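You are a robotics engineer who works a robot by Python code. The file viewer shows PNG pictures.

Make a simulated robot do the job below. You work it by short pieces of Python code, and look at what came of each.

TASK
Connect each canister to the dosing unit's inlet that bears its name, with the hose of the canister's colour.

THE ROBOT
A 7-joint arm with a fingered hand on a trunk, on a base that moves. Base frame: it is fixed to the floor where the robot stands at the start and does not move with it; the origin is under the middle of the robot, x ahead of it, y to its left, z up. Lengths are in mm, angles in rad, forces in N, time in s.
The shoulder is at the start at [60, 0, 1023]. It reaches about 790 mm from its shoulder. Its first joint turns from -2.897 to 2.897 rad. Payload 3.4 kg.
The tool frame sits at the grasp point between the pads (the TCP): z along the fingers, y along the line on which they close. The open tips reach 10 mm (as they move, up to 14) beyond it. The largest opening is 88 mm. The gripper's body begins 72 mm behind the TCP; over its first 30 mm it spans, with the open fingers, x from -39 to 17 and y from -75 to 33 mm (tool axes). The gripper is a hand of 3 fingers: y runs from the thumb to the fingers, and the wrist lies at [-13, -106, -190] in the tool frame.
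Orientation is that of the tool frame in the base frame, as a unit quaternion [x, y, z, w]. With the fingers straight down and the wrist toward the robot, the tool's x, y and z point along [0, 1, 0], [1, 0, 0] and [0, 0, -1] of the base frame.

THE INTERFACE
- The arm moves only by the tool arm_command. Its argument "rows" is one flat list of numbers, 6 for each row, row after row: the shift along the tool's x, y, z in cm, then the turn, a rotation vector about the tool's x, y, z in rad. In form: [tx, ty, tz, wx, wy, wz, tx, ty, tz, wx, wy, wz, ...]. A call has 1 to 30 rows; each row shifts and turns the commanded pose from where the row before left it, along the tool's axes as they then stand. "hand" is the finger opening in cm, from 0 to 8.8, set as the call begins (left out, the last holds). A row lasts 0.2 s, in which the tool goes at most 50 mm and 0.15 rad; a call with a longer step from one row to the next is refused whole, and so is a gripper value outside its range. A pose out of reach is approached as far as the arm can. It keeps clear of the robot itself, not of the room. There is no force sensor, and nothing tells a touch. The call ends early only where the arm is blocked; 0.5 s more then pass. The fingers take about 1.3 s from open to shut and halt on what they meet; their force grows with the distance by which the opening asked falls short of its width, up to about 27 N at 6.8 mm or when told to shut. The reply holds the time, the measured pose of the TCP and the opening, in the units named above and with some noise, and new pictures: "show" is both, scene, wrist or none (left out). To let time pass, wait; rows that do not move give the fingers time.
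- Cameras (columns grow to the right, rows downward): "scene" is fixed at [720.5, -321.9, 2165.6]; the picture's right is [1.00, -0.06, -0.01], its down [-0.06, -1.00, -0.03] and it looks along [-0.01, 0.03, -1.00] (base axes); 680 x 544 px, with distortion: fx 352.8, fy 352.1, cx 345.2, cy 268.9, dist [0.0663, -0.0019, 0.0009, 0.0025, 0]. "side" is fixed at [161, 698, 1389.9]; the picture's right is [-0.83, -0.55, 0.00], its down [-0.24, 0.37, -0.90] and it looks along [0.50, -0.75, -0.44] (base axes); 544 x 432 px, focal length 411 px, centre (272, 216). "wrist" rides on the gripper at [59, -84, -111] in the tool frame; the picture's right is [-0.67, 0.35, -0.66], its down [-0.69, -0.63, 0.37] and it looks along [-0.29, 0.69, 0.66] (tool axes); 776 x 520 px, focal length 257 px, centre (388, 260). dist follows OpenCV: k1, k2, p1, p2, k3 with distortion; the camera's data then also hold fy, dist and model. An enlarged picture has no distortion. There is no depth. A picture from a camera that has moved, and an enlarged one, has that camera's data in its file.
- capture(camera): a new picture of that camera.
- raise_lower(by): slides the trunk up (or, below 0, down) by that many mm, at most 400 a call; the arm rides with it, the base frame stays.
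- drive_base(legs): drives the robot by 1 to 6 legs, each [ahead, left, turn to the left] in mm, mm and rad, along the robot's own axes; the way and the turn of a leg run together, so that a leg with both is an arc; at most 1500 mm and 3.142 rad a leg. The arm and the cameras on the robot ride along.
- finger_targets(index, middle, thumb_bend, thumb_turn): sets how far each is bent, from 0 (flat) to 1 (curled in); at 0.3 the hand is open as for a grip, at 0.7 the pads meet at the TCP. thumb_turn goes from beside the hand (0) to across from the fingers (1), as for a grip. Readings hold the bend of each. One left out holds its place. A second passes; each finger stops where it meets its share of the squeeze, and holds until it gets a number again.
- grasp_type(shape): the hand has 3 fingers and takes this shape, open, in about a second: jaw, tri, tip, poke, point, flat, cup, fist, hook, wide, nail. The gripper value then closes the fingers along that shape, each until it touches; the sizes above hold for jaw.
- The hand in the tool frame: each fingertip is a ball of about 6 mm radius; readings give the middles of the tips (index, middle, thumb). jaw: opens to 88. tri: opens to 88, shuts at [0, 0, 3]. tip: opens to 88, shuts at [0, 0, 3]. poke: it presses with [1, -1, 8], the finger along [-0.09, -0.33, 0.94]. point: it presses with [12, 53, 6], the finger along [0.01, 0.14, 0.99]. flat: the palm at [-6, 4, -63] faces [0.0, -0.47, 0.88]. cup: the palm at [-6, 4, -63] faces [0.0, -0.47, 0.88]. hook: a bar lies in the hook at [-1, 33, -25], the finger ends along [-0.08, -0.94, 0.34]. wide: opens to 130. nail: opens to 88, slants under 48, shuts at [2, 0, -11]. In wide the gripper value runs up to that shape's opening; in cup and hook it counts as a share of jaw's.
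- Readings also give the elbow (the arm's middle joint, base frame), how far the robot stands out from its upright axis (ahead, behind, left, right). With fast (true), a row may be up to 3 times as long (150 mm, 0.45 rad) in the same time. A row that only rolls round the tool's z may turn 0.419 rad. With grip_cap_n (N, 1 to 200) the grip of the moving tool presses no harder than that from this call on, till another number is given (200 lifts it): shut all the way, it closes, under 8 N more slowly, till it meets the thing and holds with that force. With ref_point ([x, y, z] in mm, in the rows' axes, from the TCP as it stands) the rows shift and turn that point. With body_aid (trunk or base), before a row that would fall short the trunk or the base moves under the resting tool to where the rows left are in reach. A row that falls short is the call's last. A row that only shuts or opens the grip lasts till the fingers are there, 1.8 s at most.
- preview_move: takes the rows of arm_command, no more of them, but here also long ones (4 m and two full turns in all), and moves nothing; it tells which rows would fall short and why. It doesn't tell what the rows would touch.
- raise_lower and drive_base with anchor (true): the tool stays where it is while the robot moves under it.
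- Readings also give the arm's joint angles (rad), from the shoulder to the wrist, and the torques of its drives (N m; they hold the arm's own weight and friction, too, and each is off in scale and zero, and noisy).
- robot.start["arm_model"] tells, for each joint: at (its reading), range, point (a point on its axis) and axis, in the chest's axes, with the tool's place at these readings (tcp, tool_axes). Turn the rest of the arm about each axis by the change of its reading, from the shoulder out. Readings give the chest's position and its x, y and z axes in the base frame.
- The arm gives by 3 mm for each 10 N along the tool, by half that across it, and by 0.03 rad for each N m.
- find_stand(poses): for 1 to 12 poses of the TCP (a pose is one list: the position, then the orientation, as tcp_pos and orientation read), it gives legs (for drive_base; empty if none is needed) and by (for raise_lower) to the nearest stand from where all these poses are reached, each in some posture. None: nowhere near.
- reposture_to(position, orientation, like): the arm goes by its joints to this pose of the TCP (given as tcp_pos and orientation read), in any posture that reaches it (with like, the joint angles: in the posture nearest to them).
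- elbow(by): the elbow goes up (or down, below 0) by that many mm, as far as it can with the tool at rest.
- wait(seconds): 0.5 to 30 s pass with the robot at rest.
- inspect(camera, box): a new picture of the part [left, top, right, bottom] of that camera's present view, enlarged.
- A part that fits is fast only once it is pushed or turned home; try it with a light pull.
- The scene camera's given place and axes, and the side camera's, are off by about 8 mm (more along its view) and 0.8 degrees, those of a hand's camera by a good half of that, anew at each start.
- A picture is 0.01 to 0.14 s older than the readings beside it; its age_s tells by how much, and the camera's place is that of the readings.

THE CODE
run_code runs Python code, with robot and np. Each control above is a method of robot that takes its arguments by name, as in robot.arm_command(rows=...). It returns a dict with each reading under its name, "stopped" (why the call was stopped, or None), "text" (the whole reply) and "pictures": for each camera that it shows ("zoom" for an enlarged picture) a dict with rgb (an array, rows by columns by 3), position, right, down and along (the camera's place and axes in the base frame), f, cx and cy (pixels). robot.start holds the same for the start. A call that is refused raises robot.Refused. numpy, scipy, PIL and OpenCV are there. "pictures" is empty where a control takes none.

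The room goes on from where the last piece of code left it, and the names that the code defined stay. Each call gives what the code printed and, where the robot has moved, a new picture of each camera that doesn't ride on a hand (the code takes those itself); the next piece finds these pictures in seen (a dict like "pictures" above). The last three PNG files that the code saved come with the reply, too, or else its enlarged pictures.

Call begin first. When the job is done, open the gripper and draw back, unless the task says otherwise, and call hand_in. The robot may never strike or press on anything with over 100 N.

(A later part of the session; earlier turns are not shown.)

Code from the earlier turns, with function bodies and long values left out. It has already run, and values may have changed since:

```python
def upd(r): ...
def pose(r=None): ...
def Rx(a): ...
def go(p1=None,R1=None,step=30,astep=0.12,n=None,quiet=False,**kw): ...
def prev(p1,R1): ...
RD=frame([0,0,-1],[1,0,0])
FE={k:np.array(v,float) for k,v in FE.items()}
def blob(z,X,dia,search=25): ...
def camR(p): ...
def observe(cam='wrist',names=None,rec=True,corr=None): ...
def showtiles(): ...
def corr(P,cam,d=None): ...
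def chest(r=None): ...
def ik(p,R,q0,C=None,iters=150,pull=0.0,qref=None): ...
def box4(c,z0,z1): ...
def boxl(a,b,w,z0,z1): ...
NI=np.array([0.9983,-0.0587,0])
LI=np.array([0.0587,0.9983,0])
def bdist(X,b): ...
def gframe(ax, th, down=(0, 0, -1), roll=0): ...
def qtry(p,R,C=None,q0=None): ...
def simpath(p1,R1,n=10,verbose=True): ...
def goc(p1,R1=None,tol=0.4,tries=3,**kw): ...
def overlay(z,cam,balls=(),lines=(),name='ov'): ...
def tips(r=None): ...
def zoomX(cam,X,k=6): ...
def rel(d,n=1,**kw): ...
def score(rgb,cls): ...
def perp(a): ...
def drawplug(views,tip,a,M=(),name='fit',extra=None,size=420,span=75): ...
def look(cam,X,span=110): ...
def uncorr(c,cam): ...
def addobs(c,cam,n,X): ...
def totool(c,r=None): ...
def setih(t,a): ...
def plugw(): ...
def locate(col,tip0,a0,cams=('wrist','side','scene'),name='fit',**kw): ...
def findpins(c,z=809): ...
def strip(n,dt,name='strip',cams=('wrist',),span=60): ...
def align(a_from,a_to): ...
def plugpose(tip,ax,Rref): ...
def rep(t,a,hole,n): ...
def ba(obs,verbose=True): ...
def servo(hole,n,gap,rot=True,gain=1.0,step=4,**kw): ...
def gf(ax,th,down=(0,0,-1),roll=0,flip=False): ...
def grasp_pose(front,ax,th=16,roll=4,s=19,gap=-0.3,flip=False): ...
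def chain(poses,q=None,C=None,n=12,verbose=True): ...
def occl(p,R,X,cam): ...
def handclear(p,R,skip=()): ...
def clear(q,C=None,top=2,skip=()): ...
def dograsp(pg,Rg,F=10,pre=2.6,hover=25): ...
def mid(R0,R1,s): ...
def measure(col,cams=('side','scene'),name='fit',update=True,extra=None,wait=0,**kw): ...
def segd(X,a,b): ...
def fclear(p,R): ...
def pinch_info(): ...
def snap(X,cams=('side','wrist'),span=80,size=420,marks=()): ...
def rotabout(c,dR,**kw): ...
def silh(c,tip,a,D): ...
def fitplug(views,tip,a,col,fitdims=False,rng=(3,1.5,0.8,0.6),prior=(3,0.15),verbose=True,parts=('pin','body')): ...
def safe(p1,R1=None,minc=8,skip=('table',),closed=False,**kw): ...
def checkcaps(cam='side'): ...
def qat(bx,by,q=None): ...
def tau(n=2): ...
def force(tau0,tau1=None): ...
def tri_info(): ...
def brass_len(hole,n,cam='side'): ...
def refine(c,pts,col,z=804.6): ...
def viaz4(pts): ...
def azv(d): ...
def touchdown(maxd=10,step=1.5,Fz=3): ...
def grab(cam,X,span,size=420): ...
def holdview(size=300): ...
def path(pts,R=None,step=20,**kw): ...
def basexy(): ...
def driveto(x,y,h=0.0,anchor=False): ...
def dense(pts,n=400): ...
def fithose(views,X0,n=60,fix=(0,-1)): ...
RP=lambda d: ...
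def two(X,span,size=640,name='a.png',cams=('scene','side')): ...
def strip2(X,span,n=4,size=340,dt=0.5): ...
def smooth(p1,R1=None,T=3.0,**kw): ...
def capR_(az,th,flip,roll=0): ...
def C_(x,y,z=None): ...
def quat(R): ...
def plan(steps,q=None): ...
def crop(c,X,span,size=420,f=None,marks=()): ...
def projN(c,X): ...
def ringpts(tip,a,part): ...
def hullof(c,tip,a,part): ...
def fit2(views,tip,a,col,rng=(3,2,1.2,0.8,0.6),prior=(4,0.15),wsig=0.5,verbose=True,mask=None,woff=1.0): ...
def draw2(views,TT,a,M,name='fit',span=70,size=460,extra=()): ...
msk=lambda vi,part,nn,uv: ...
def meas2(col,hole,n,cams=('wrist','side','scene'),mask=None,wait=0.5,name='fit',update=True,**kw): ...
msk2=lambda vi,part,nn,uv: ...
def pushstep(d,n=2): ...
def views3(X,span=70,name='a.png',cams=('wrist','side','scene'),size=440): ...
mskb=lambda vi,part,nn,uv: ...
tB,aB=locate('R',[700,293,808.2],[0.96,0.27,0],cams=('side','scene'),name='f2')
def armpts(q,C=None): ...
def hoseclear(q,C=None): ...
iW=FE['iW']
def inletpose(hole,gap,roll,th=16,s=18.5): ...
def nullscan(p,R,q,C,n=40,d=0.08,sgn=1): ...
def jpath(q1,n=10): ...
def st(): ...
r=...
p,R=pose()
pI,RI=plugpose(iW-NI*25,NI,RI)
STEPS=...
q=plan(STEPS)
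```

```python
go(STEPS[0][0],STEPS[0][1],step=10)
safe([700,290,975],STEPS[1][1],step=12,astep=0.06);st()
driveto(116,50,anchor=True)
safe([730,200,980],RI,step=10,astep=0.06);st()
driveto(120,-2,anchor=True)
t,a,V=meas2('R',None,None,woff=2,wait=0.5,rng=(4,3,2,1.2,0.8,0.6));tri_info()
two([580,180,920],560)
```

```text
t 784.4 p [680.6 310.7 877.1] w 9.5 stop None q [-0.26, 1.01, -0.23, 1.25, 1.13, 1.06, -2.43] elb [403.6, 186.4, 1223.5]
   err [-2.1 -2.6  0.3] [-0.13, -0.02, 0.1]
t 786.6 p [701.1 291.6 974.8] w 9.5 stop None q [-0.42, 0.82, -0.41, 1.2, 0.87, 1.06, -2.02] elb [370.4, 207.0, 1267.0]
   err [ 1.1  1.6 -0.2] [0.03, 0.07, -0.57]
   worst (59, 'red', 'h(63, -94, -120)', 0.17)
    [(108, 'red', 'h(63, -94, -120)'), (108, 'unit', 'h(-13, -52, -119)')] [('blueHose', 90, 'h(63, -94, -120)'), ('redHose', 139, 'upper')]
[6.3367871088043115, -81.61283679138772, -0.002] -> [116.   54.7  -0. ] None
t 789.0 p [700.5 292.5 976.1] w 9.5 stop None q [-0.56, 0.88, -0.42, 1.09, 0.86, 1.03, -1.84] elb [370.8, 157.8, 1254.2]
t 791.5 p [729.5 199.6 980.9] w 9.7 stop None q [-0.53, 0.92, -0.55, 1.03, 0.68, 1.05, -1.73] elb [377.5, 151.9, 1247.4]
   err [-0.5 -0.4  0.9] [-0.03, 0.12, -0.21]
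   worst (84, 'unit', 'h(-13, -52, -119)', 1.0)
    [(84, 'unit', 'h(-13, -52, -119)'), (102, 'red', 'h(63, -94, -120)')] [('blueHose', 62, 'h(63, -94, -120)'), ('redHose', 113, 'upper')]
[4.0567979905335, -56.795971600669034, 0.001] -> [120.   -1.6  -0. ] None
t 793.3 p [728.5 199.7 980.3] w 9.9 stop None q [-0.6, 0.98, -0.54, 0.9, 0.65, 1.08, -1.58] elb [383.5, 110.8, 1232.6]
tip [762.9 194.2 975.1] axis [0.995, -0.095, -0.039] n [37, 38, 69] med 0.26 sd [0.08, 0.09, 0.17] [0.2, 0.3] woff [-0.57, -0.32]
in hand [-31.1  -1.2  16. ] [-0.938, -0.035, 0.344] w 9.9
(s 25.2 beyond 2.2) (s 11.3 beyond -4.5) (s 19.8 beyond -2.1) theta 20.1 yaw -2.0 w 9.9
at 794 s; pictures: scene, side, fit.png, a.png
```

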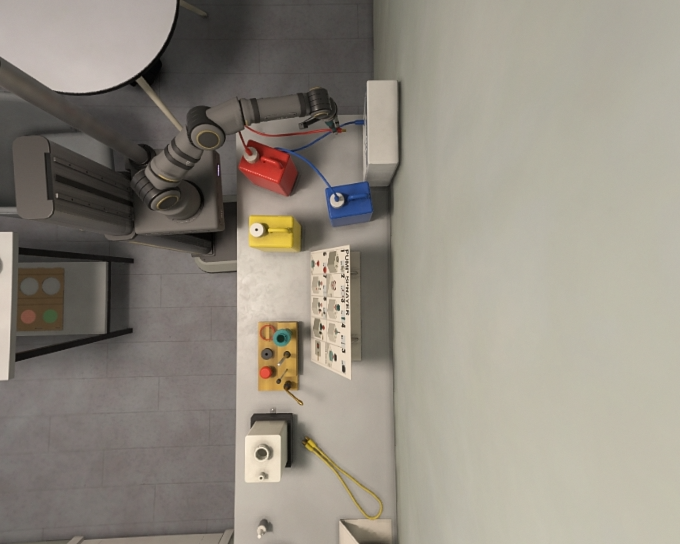

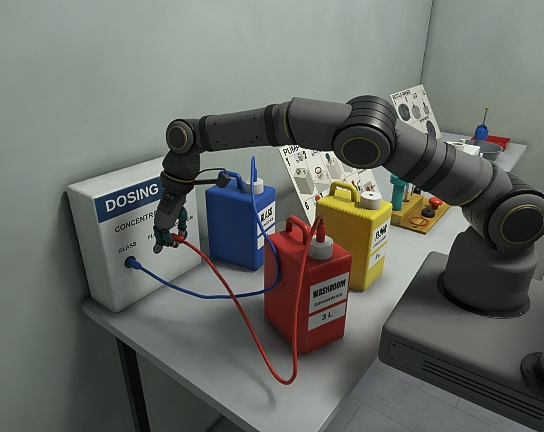

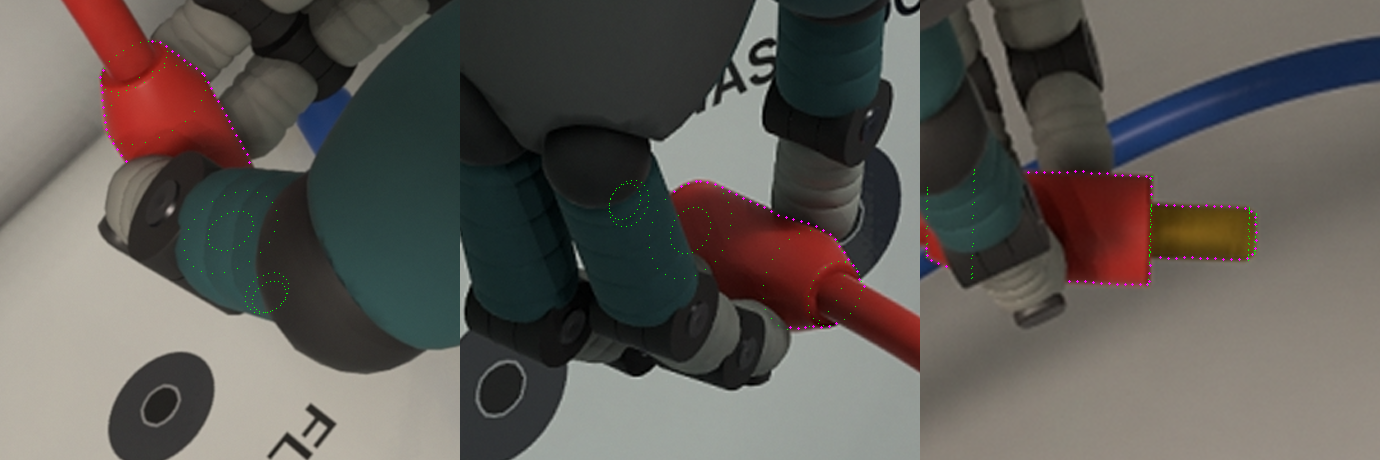

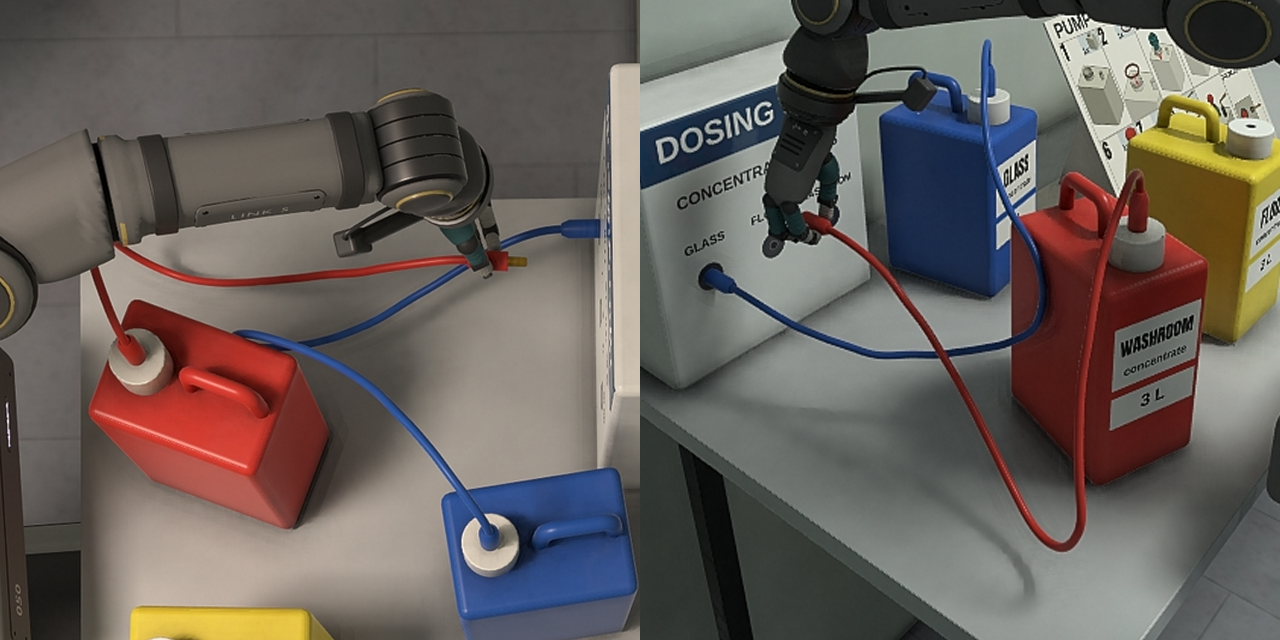

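```python
driveto(174,0,anchor=True)
pI,RI=plugpose(iW-NI*15,NI,RI)
safe([755,135,960],RI,step=10,astep=0.05);st()
safe(pI,RI,step=8);st()
t,a,V=meas2('R',iW,NI,woff=2,wait=1,rng=(4,3,2,1.2,0.8,0.6));tri_info()
two([660,140,920],420)
```

```text
[53.997092001902665, 1.5079971280009477, 0.002] -> [172.8  -3.2   0. ] None
t 795.6 p [727.9 200.9 981.3] w 8.9 stop None q [-0.74, 0.75, -0.55, 1.32, 0.61, 0.91, -1.63] elb [393.2, 117.1, 1283.0]
t 797.7 p [754.4 131.7 958.6] w 8.1 stop None q [-0.56, 0.76, -0.48, 1.35, 0.65, 0.85, -1.85] elb [410.8, 90.5, 1278.2]
   err [-0.6 -3.3 -1.4] [-0.08, 0.25, 0.13]
   worst (58, 'unit', 'h(-10, 32, -15)', 1.0)
    [(56, 'unit', 'h(-13, -52, -119)'), (86, 'redH', 'h(63, -94, -120)')] [('blueHose', 3, 'h(63, -94, -120)'), ('redHose', 119, 'upper')]
t 799.8 p [772.9 104.5 915. ] w 8.0 stop None q [-0.45, 0.87, -0.42, 1.32, 0.7, 0.78, -1.96] elb [439.1, 81.2, 1258.8]
   err [1.  2.3 1.1] [0.3, -0.34, 0.09]
   worst (39, 'unit', 'h(-10, 32, -15)', 1.0)
    [(38, 'unit', 'h(-10, 32, -15)'), (42, 'blue', 'h(63, -94, -120)')] [('blueHose', 24, 'h(63, -94, -120)'), ('redHose', 102, 'upper')]
tip [807.1 100.9 909.2] axis [0.998, -0.056, -0.013] n [38, 34, 67] med 0.32 sd [0.09, 0.11, 0.27] [0.3, 0.4] woff [-0.9, 0.02]
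in hand [-30.2   0.   17.6] [-0.933, -0.025, 0.36] w 8.0
gap 14.6 lat 2.6 -0.9  ang 0.2 -0.7
(s 24.7 beyond 1.0) (s 9.1 beyond -4.6) (s 17.8 beyond -2.7) theta 21.1 yaw -1.5 w 8.0
at 801 s; pictures: scene, side, fit.png, a.png
```

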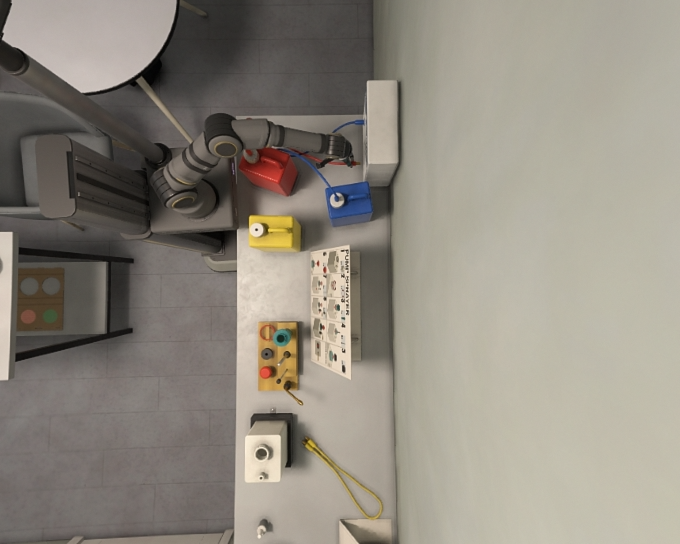

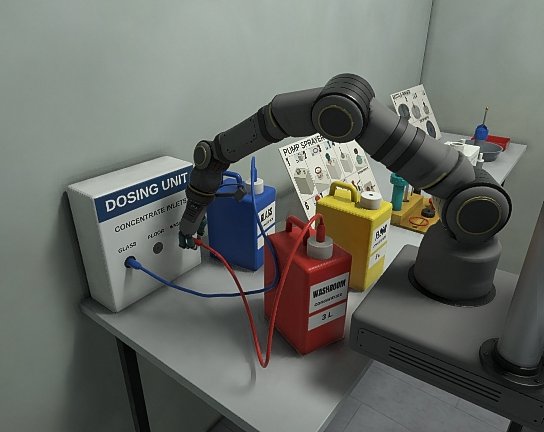

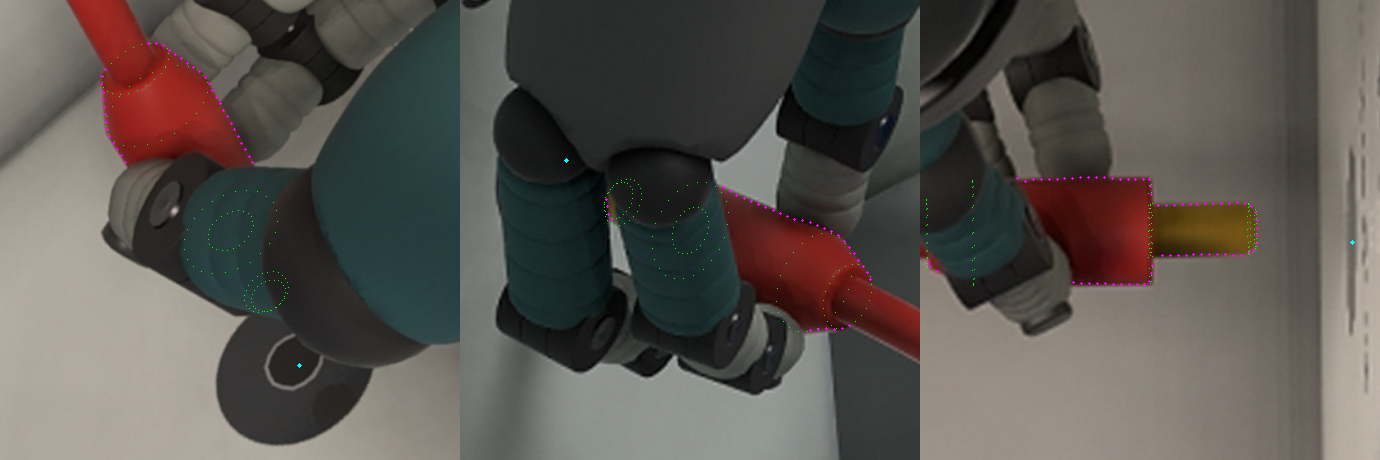

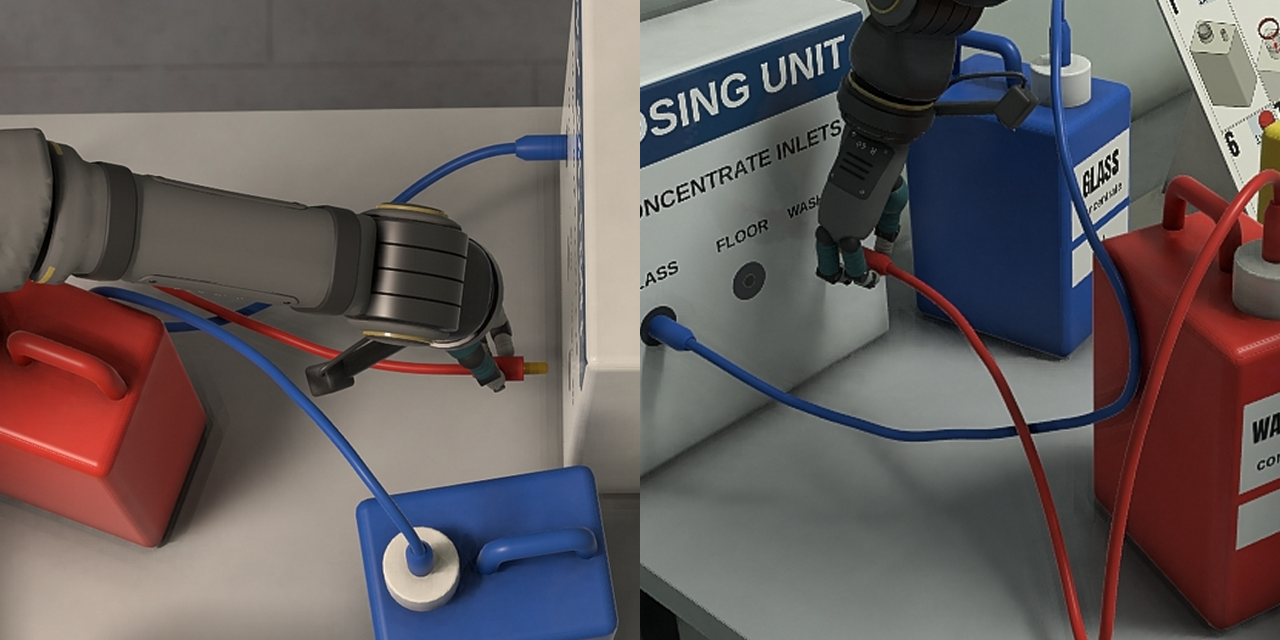

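```python
servo(iW,NI,3,rot=False,gain=0.9)
t,a,V=meas2('R',iW,NI,woff=2,wait=0,rng=(3,2,1.2,0.8,0.6));tri_info()
```

```text
tip [818.4  98.5 910.6] axis [0.998, -0.055, -0.019] n [37, 33, 66] med 0.32 sd [0.08, 0.11, 0.25] [0.3, 0.4] woff [-0.74, 0.01]
in hand [-31.   -0.2  16.9] [-0.933, -0.021, 0.36] w 8.0
gap 3.2 lat 0.8 0.6  ang 0.2 -1.1
(s 25.1 beyond 2.0) (s 9.6 beyond -3.7) (s 18.4 beyond -1.7) theta 21.1 yaw -1.2 w 8.0
at 802 s; pictures: scene, side, fit.png
```

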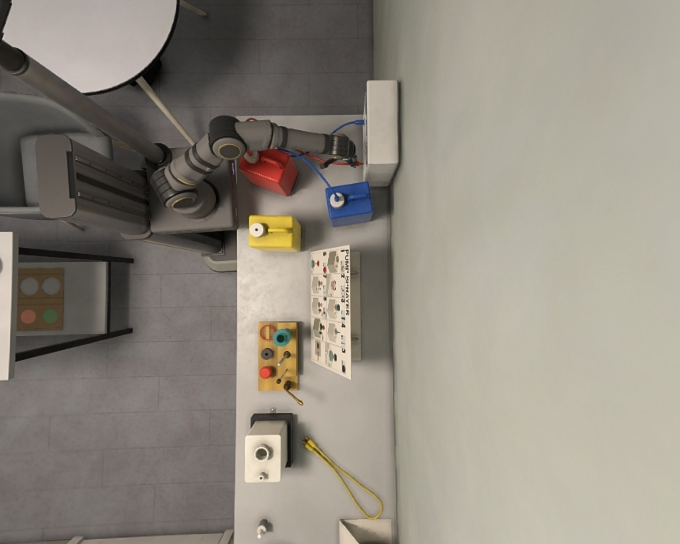

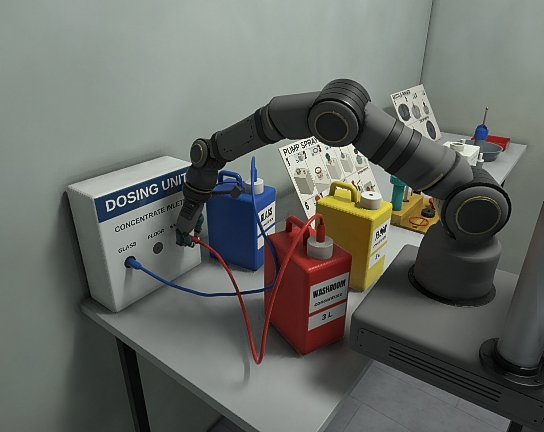

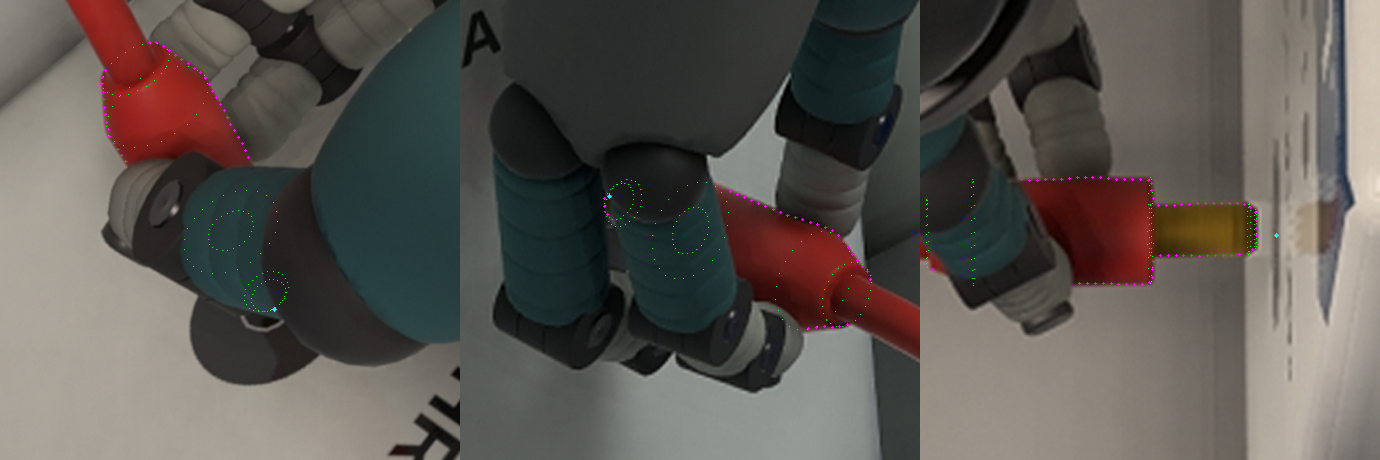

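```python
tau0=tau(2)
F=pushstep(NI*3.5-LI*0.7+[0,0,-0.5])
for i in range(3):
    F=pushstep(NI*3)
    if abs(F@NI)>6: break
t,a,V=meas2('R',iW,NI,woff=2,wait=0,mask=mskb,rng=(4,3,2,1.2,0.8,0.6));tri_info()
```

```text
p [787.8 101.4 914.1] tip [822.6  98.1 909.1] F [ 0.6 -0.3  0.2] 8.0
p [790.7  99.4 914.6] tip [825.5  96.1 909.6] F [ 2.1 -0.6  0.1] 8.8
p [792.4 100.5 915.6] tip [827.2  97.3 910.6] F [ 6.  -1.  -0.5] 9.3
tip [826.7  97.4 909.6] axis [0.998, -0.042, -0.05] n [37, 31, 36] med 0.25 sd [0.12, 0.18, 0.26] [0.3, 0.4] woff [-0.59, 0.27]
in hand [-30.2   0.3  17.6] [-0.923, 0.001, 0.386] w 9.3
gap -5.2 lat 0.2 -0.4  ang 1.0 -2.9
(s 26.2 beyond 2.0) (s 10.7 beyond -4.8) (s 18.7 beyond -2.4) theta 22.7 yaw 0.1 w 9.3
at 807 s; pictures: scene, side, fit.png
```

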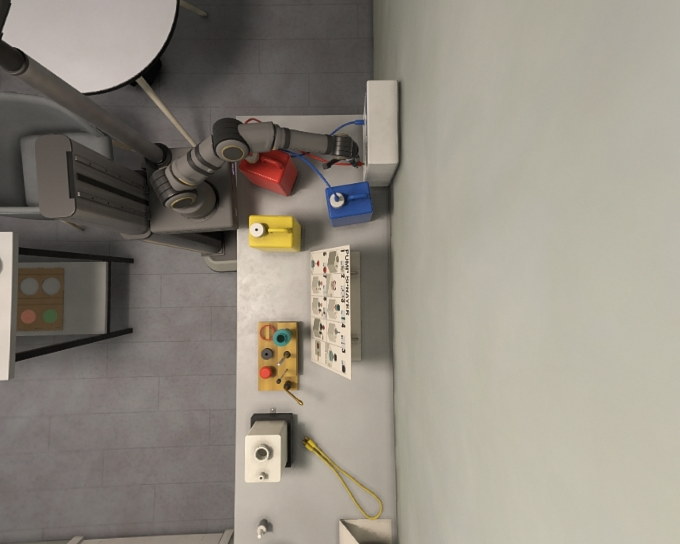

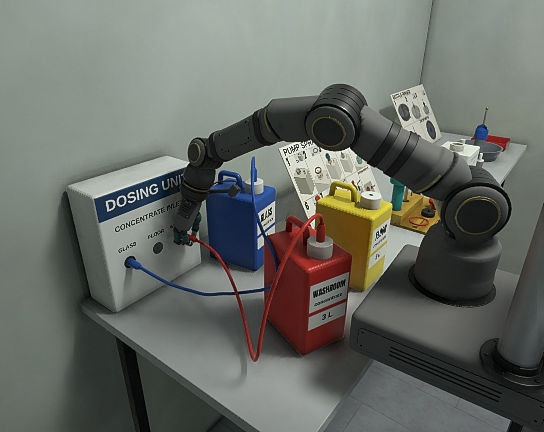

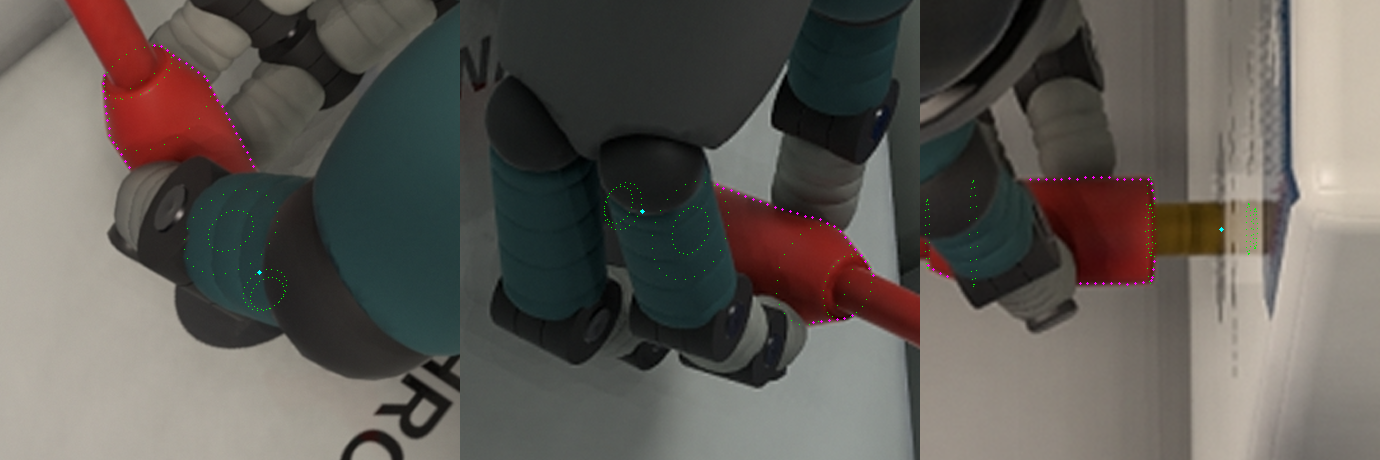

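```python
F=pushstep(NI*2+[0,0,-1.8])
F=pushstep(NI*3)
t,a,V=meas2('R',iW,NI,woff=2,wait=0,mask=mskb,rng=(4,3,2,1.2,0.8,0.6));tri_info()
```

```text
p [795.4 100.  912.8] tip [829.7  96.8 906.8] F [ 4.8 -0.4 -1. ] 9.4
p [797.  101.  913.9] tip [831.3  97.8 907.9] F [ 6.9 -0.  -1.3] 9.9
tip [831.   97.2 909.5] axis [0.998, -0.065, -0.01] n [38, 31, 36] med 0.31 sd [0.12, 0.17, 0.27] [0.3, 0.5] woff [-2.27, 0.44]
in hand [-30.3  -0.9  16.3] [-0.933, -0.035, 0.359] w 9.9
gap -9.4 lat 0.3 -0.5  ang -0.4 -0.6
(s 26.3 beyond 2.1) (s 10.6 beyond -4.4) (s 17.9 beyond -2.1) theta 21.0 yaw -2.0 w 9.9
at 809 s; pictures: scene, side, fit.png
```

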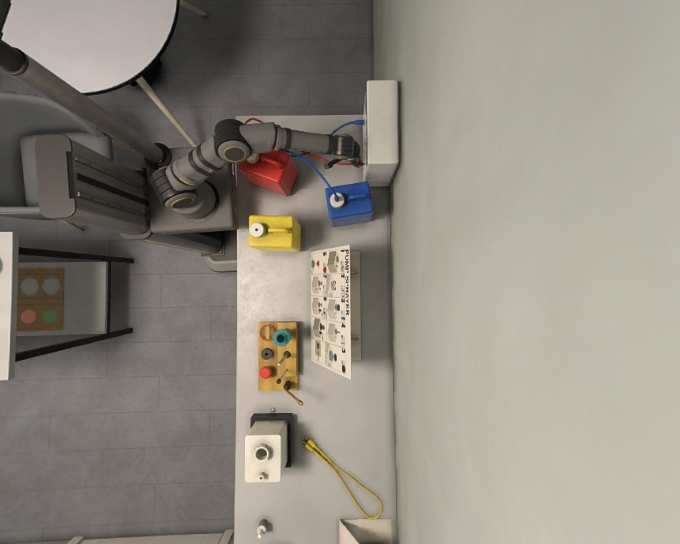

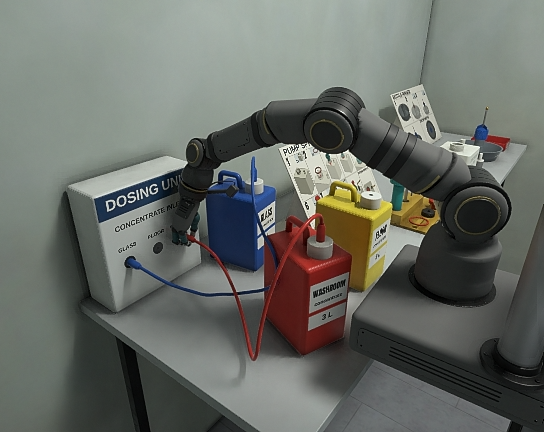

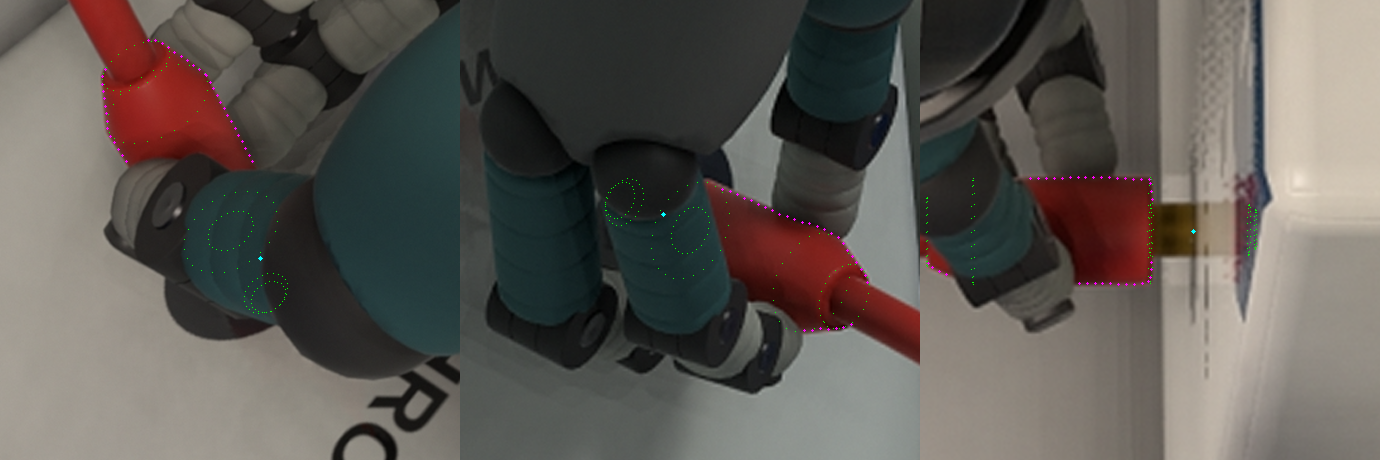

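```python
upd(robot.arm_command(rows=[0]*6,hand=0,grip_cap_n=20))
for i in range(5):
    F=pushstep(NI*3+[0,0,-0.3])
    t,a,V=meas2('R',iW,NI,cams=('side','scene'),wait=0,mask=mskb,rng=(4,3,2,1.2,0.8,0.6));tri_info()
    if F@NI>22 or (t-iW)@NI>15.6: break
st()
```

```text
p [798.7 102.2 915.1] tip [832.7  98.5 910.6] F [12.5 -0.7 -2.4] 8.5
tip [832.   97.  909.3] axis [0.997, -0.079, -0.017] n [31, 37] med 0.47 sd [0.11, 0.17, 0.26] [0.3, 0.4] woff [0.0, 0.0]
in hand [-29.1  -1.7  17.9] [-0.929, -0.046, 0.368] w 8.5
gap -10.5 lat 0.1 -0.8  ang -1.2 -1.0
(s 24.8 beyond 1.1) (s 9.7 beyond -5.7) (s 18.9 beyond -2.7) theta 21.6 yaw -2.6 w 8.5
p [800.  100.7 914.2] tip [833.3  95.6 908.2] F [19.6 -1.2 -4. ] 9.2
tip [832.8  96.7 909.2] axis [0.995, -0.1, -0.013] n [35, 37] med 0.46 sd [0.13, 0.17, 0.3] [0.3, 0.5] woff [0.0, 0.0]
in hand [-29.1  -1.1  16.4] [-0.926, -0.072, 0.37] w 9.2
gap -11.3 lat -0.1 -0.8  ang -2.4 -0.7
(s 22.3 beyond 1.9) (s 9.7 beyond -4.7) (s 18.3 beyond -1.6) theta 21.7 yaw -4.1 w 9.2
p [803.  101.4 914.6] tip [835.8  97.4 909.6] F [20.2 -1.7 -4.3] 9.2
tip [833.2  96.5 910. ] axis [0.994, -0.106, 0.005] n [40, 37] med 0.43 sd [0.11, 0.17, 0.29] [0.3, 0.5] woff [0.0, 0.0]
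in hand [-26.6  -2.1  15.6] [-0.93, -0.084, 0.357] w 9.2
gap -11.7 lat -0.3 -0.0  ang -2.7 0.3
(s 21.1 beyond 1.7) (s 7.8 beyond -5.2) (s 17.6 beyond -0.6) theta 20.9 yaw -4.8 w 9.2
p [804.5 102.6 914. ] tip [834.7  97.7 909.4] F [25.  -1.  -6.3] 9.3
tip [834.   96.6 909.8] axis [0.995, -0.098, 0.006] n [41, 36] med 0.43 sd [0.14, 0.19, 0.35] [0.4, 0.5] woff [0.0, 0.0]
in hand [-25.9  -3.3  15.5] [-0.932, -0.078, 0.353] w 9.3
gap -12.5 lat -0.1 -0.2  ang -2.3 0.4
(s 22.6 beyond 1.5) (s 7.2 beyond -5.4) (s 17.9 beyond -1.5) theta 20.7 yaw -4.5 w 9.3
    [(5, 'unit', 'h(-13, -52, -119)'), (37, 'blue', 'h(63, -94, -120)')] [('blueHose', 40, 'fore'), ('redHose', 80, 'upper')]
at 815 s; pictures: scene, side, fit.png
```

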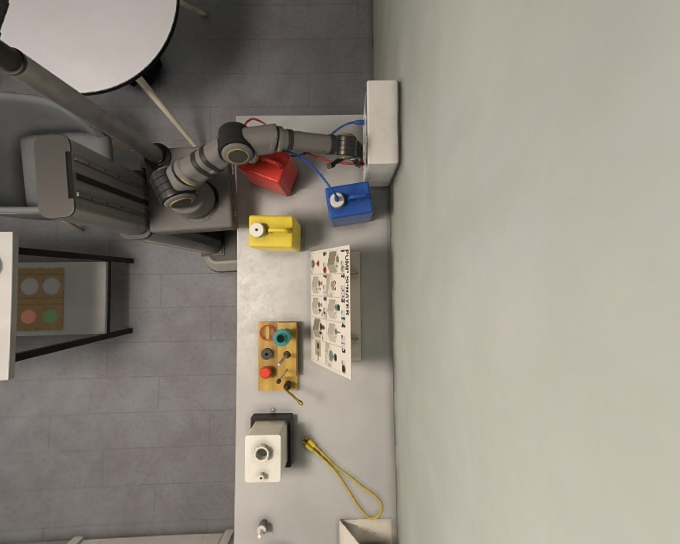

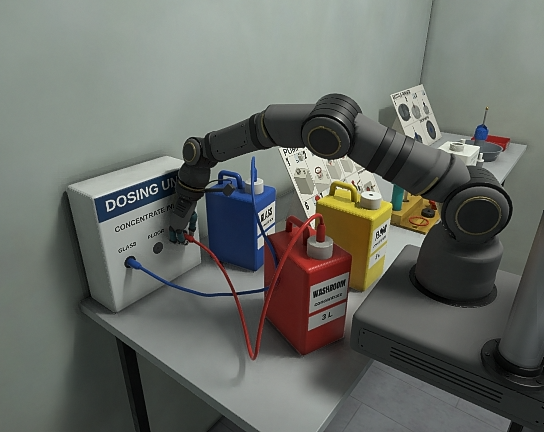

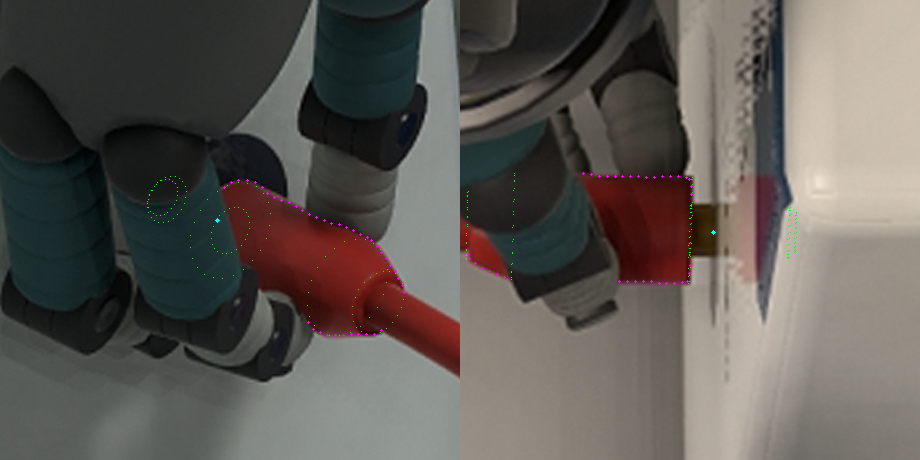

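```python
for i in range(2):
    F=pushstep(-LI*1.3)
    t,a,V=meas2('R',iW,NI,cams=('side','scene'),wait=0,mask=mskb,rng=(4,3,2,1.2,0.8,0.6));tri_info()
    if (t-iW)@NI>15.6 or a@LI>-0.01: break
```

```text
p [807.3 101.3 914.5] tip [836.8  95.4 910.4] F [19.6 -4.1 -4.8] 9.3
tip [835.4  96.5 910.5] axis [0.996, -0.089, 0.022] n [41, 36] med 0.39 sd [0.11, 0.16, 0.27] [0.3, 0.4] woff [0.0, 0.0]
in hand [-24.8  -2.3  14.5] [-0.937, -0.077, 0.34] w 9.3
gap -14.0 lat -0.1 0.4  ang -1.8 1.2
(s 21.2 beyond 1.5) (s 5.6 beyond -5.2) (s 16.5 beyond -1.5) theta 19.9 yaw -4.4 w 9.3
p [807.4 100.6 913.6] tip [835.5  95.8 909.6] F [13.9 -6.  -3.8] 9.6
tip [836.6  96.5 910.7] axis [0.997, -0.072, 0.033] n [40, 36] med 0.47 sd [0.13, 0.16, 0.23] [0.3, 0.4] woff [0.0, 0.0]
in hand [-26.3  -2.1  13.6] [-0.943, -0.066, 0.325] w 9.6
gap -15.2 lat -0.1 0.7  ang -0.8 1.9
(s 22.2 beyond 2.2) (s 4.7 beyond -3.2) (s 16.5 beyond -1.0) theta 19.0 yaw -3.8 w 9.6
at 817 s; pictures: scene, side, fit.png
```

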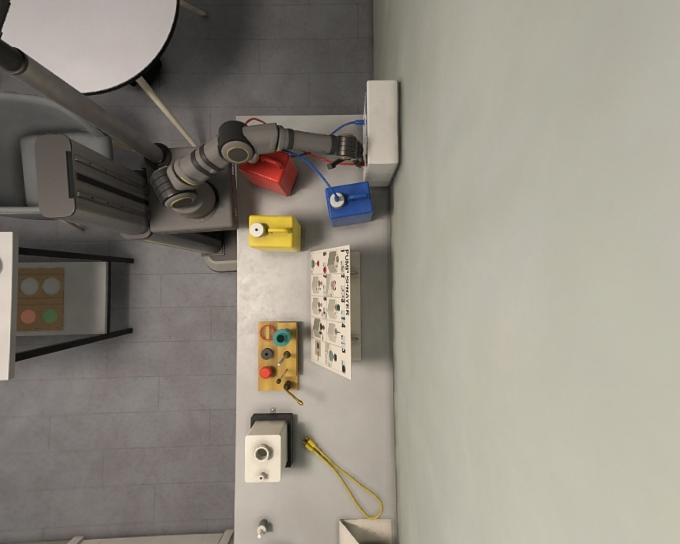

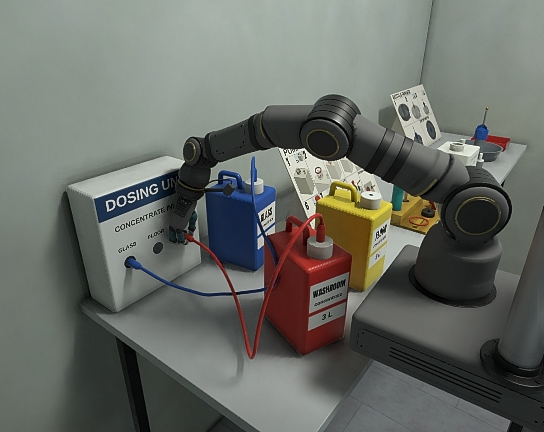

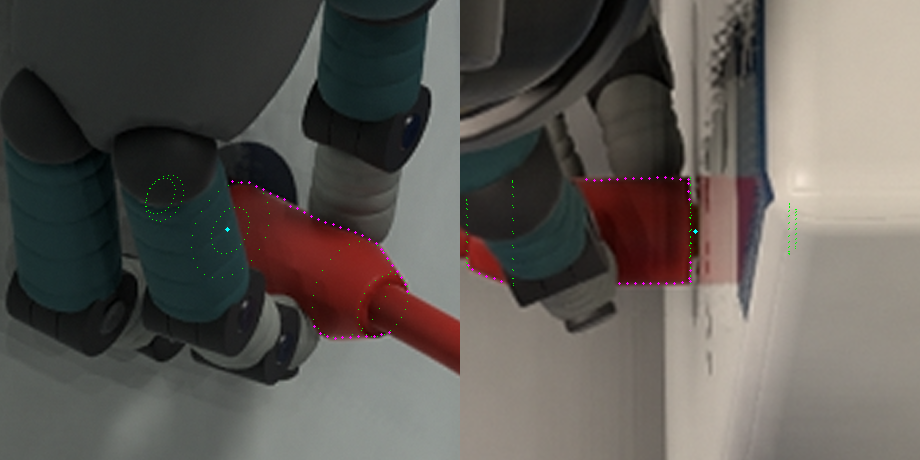

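```python
F=pushstep(NI*2+[0,0,0.7])
t,a,V=meas2('R',iW,NI,cams=('side','scene'),wait=0.5,mask=mskb,rng=(3,2,1.2,0.8,0.6));tri_info()
def seated(col,hole,n,name='fit2',cams=('side','scene')):
    V=[look(c,hole-n*15,span=100) for c in cams]
    t,a,M,TT=fit2(V,hole+16*n,n,col,mask=mskb,rng=(3,2,1.2,0.8,0.6));draw2(V,TT,a,M,name,extra=[hole]);rep(t,a,hole,n)
seated('B',FE['iG'],NI)
```

```text
p [806.6 100.2 914.5] tip [835.8  96.1 911.5] F [17.  -5.5 -3. ] 9.6
tip [837.4  96.6 910.9] axis [0.997, -0.069, 0.031] n [37, 33] med 0.26 sd [0.15, 0.16, 0.22] [0.3, 0.4] woff [0.0, 0.0]
in hand [-27.6  -1.4  14.5] [-0.944, -0.064, 0.322] w 9.6
gap -15.9 lat 0.1 0.9  ang -0.6 1.8
(s 22.6 beyond 2.8) (s 7.6 beyond -4.0) (s 18.0 beyond -1.5) theta 18.8 yaw -3.7 w 9.6
tip [846.6 245.8 911.1] axis [0.998, -0.066, 0.025] n [49, 68] med 0.57 sd [0.1, 0.18, 0.21] [0.3, 0.4] woff [0.0, 0.0]
gap -16.2 lat -0.3 0.8  ang -0.4 1.4
at 819 s; pictures: scene, side, fit.png, fit2.png
```

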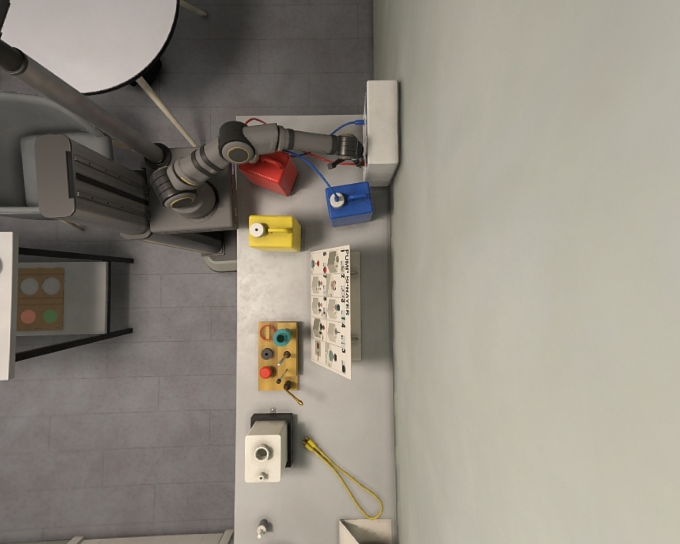

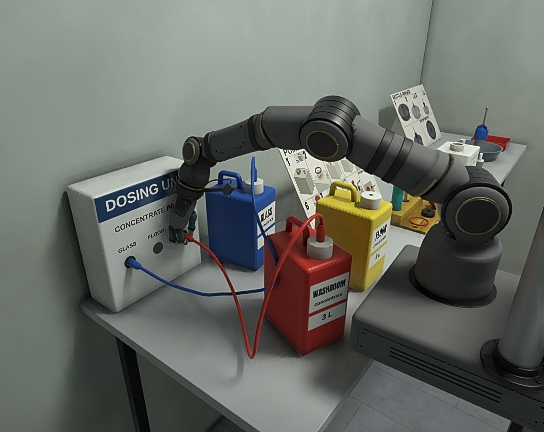

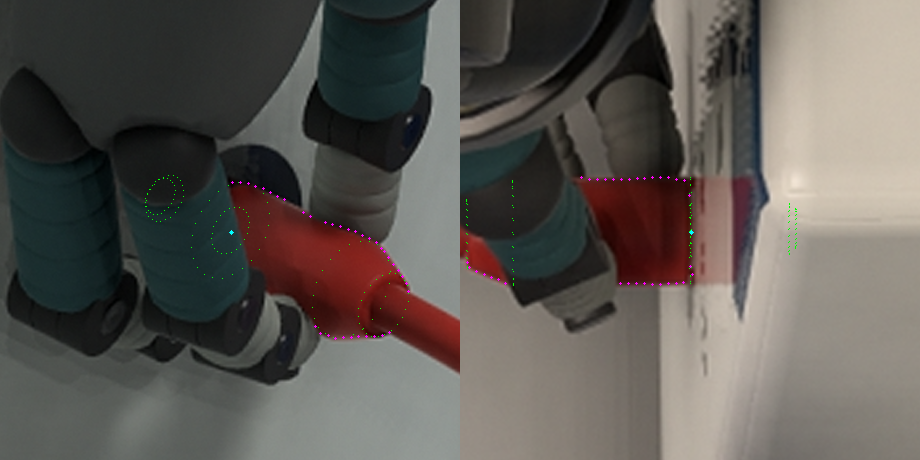

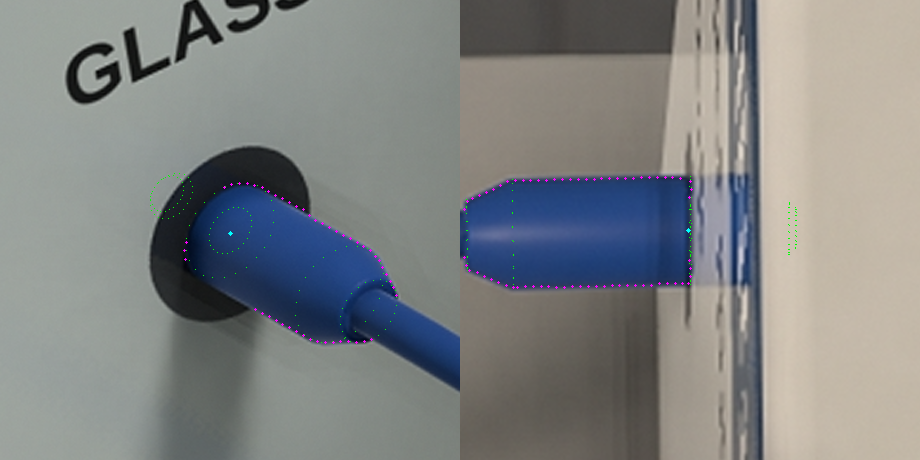

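```python
F=pushstep(-NI*3+LI*1.5)
for i in range(6):
    F=pushstep(-NI*2)
    if F@NI<-3.5: break
seated('R',iW,NI)
```

```text
p [806.3 100.2 914.8] tip [837.1  96.6 911.3] F [ 9.7 -4.4 -1.6] 8.7
p [805.7 101.5 915.2] tip [836.5  97.8 911.7] F [ 4.9 -4.7 -1.4] 8.7
p [805.5  99.9 914.3] tip [836.3  96.2 910.8] F [ 2.7 -4.7 -0.9] 9.2
p [804.9 100.2 915.5] tip [835.7  96.5 912.1] F [-6.5 -3.6  0.6] 9.3
tip [837.4  96.6 910.7] axis [0.998, -0.064, 0.029] n [37, 35] med 0.41 sd [0.14, 0.16, 0.25] [0.3, 0.4] woff [0.0, 0.0]
gap -15.9 lat 0.1 0.7  ang -0.3 1.6
at 824 s; pictures: scene, side, fit2.png
```

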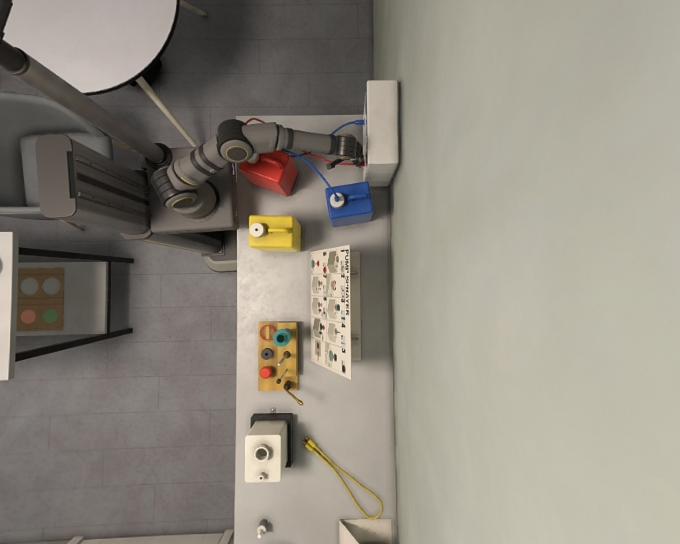

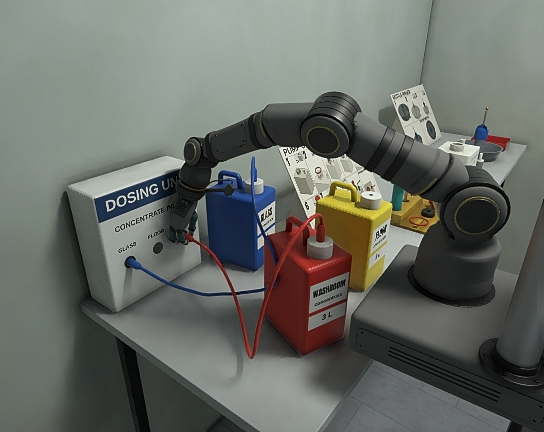

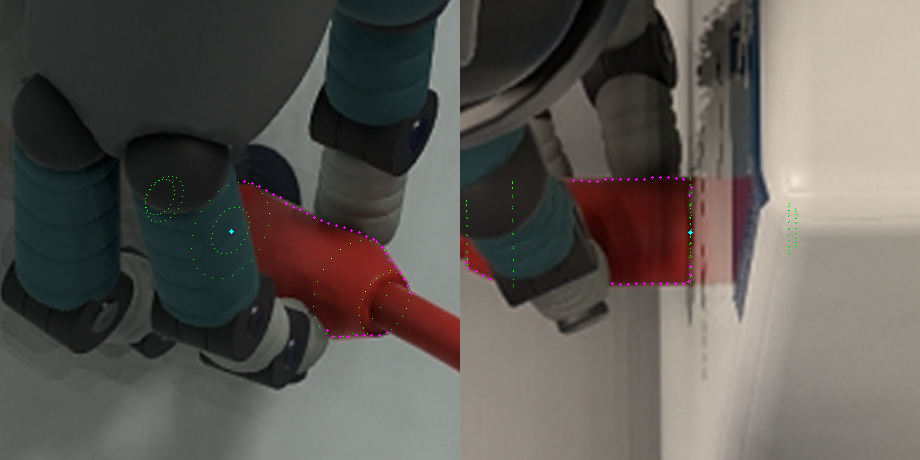

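```python
rel(NI*1+LI*1,n=1)
upd(robot.arm_command(rows=[0]*18,hand=2.8))
p,R=pose()
rel(-R[:,2]*30-NI*4,n=6);st()
safe(pose()[0]+[-15,70,90],None,step=12);st()
safe([700,230,1200],mid(pose()[1],RD,0.3),step=20);st()
seated('R',iW,NI)
two([600,140,920],560)
```

```text
[(19, 'unit', 'h(-10, 32, -15)'), (61, 'blue', 'h(63, -94, -120)')] [('blueHose', 27, 'h(63, -94, -120)'), ('redHose', 93, 'upper')]
t 830.1 p [ 776.1  180.4 1027.9] w 28.1 stop None q [-0.59, 0.83, -0.52, 1.02, 0.59, 1.08, -1.65] elb [415.5, 102.5, 1265.5]
   err [-0.4 -1.1  0.2] [0.0, 0.0, 0.0]
   worst (23, 'unit', 'h(-10, 32, -15)', 0.17)
    [(38, 'unit', 'h(-10, 32, -15)'), (138, 'capR', 'upper')] [('blueHose', 79, 'h(63, -94, -120)'), ('redHose', 107, 'upper')]
t 832.6 p [ 700.9  233.1 1199.8] w 28.1 stop None q [-0.88, 0.54, -0.73, 0.96, 0.46, 1.27, -0.92] elb [349.9, 103.1, 1322.2]
   err [ 0.9  3.1 -0.2] [-0.19, 0.16, -0.27]
   worst (48, 'unit', 'h(-10, 32, -15)', 0.14)
    [(158, 'unit', 'h(-10, 32, -15)'), (159, 'red', 'upper')] [('blueHose', 201, 'h(0, -32, -15)'), ('redHose', 151, 'upper')]
tip [837.5  97.  909.8] axis [0.999, -0.051, 0.009] n [52, 66] med 0.43 sd [0.09, 0.13, 0.24] [0.2, 0.4] woff [0.0, 0.0]
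gap -16.0 lat 0.5 -0.2  ang 0.4 0.5
at 833 s; pictures: scene, side, fit2.png, a.png
```

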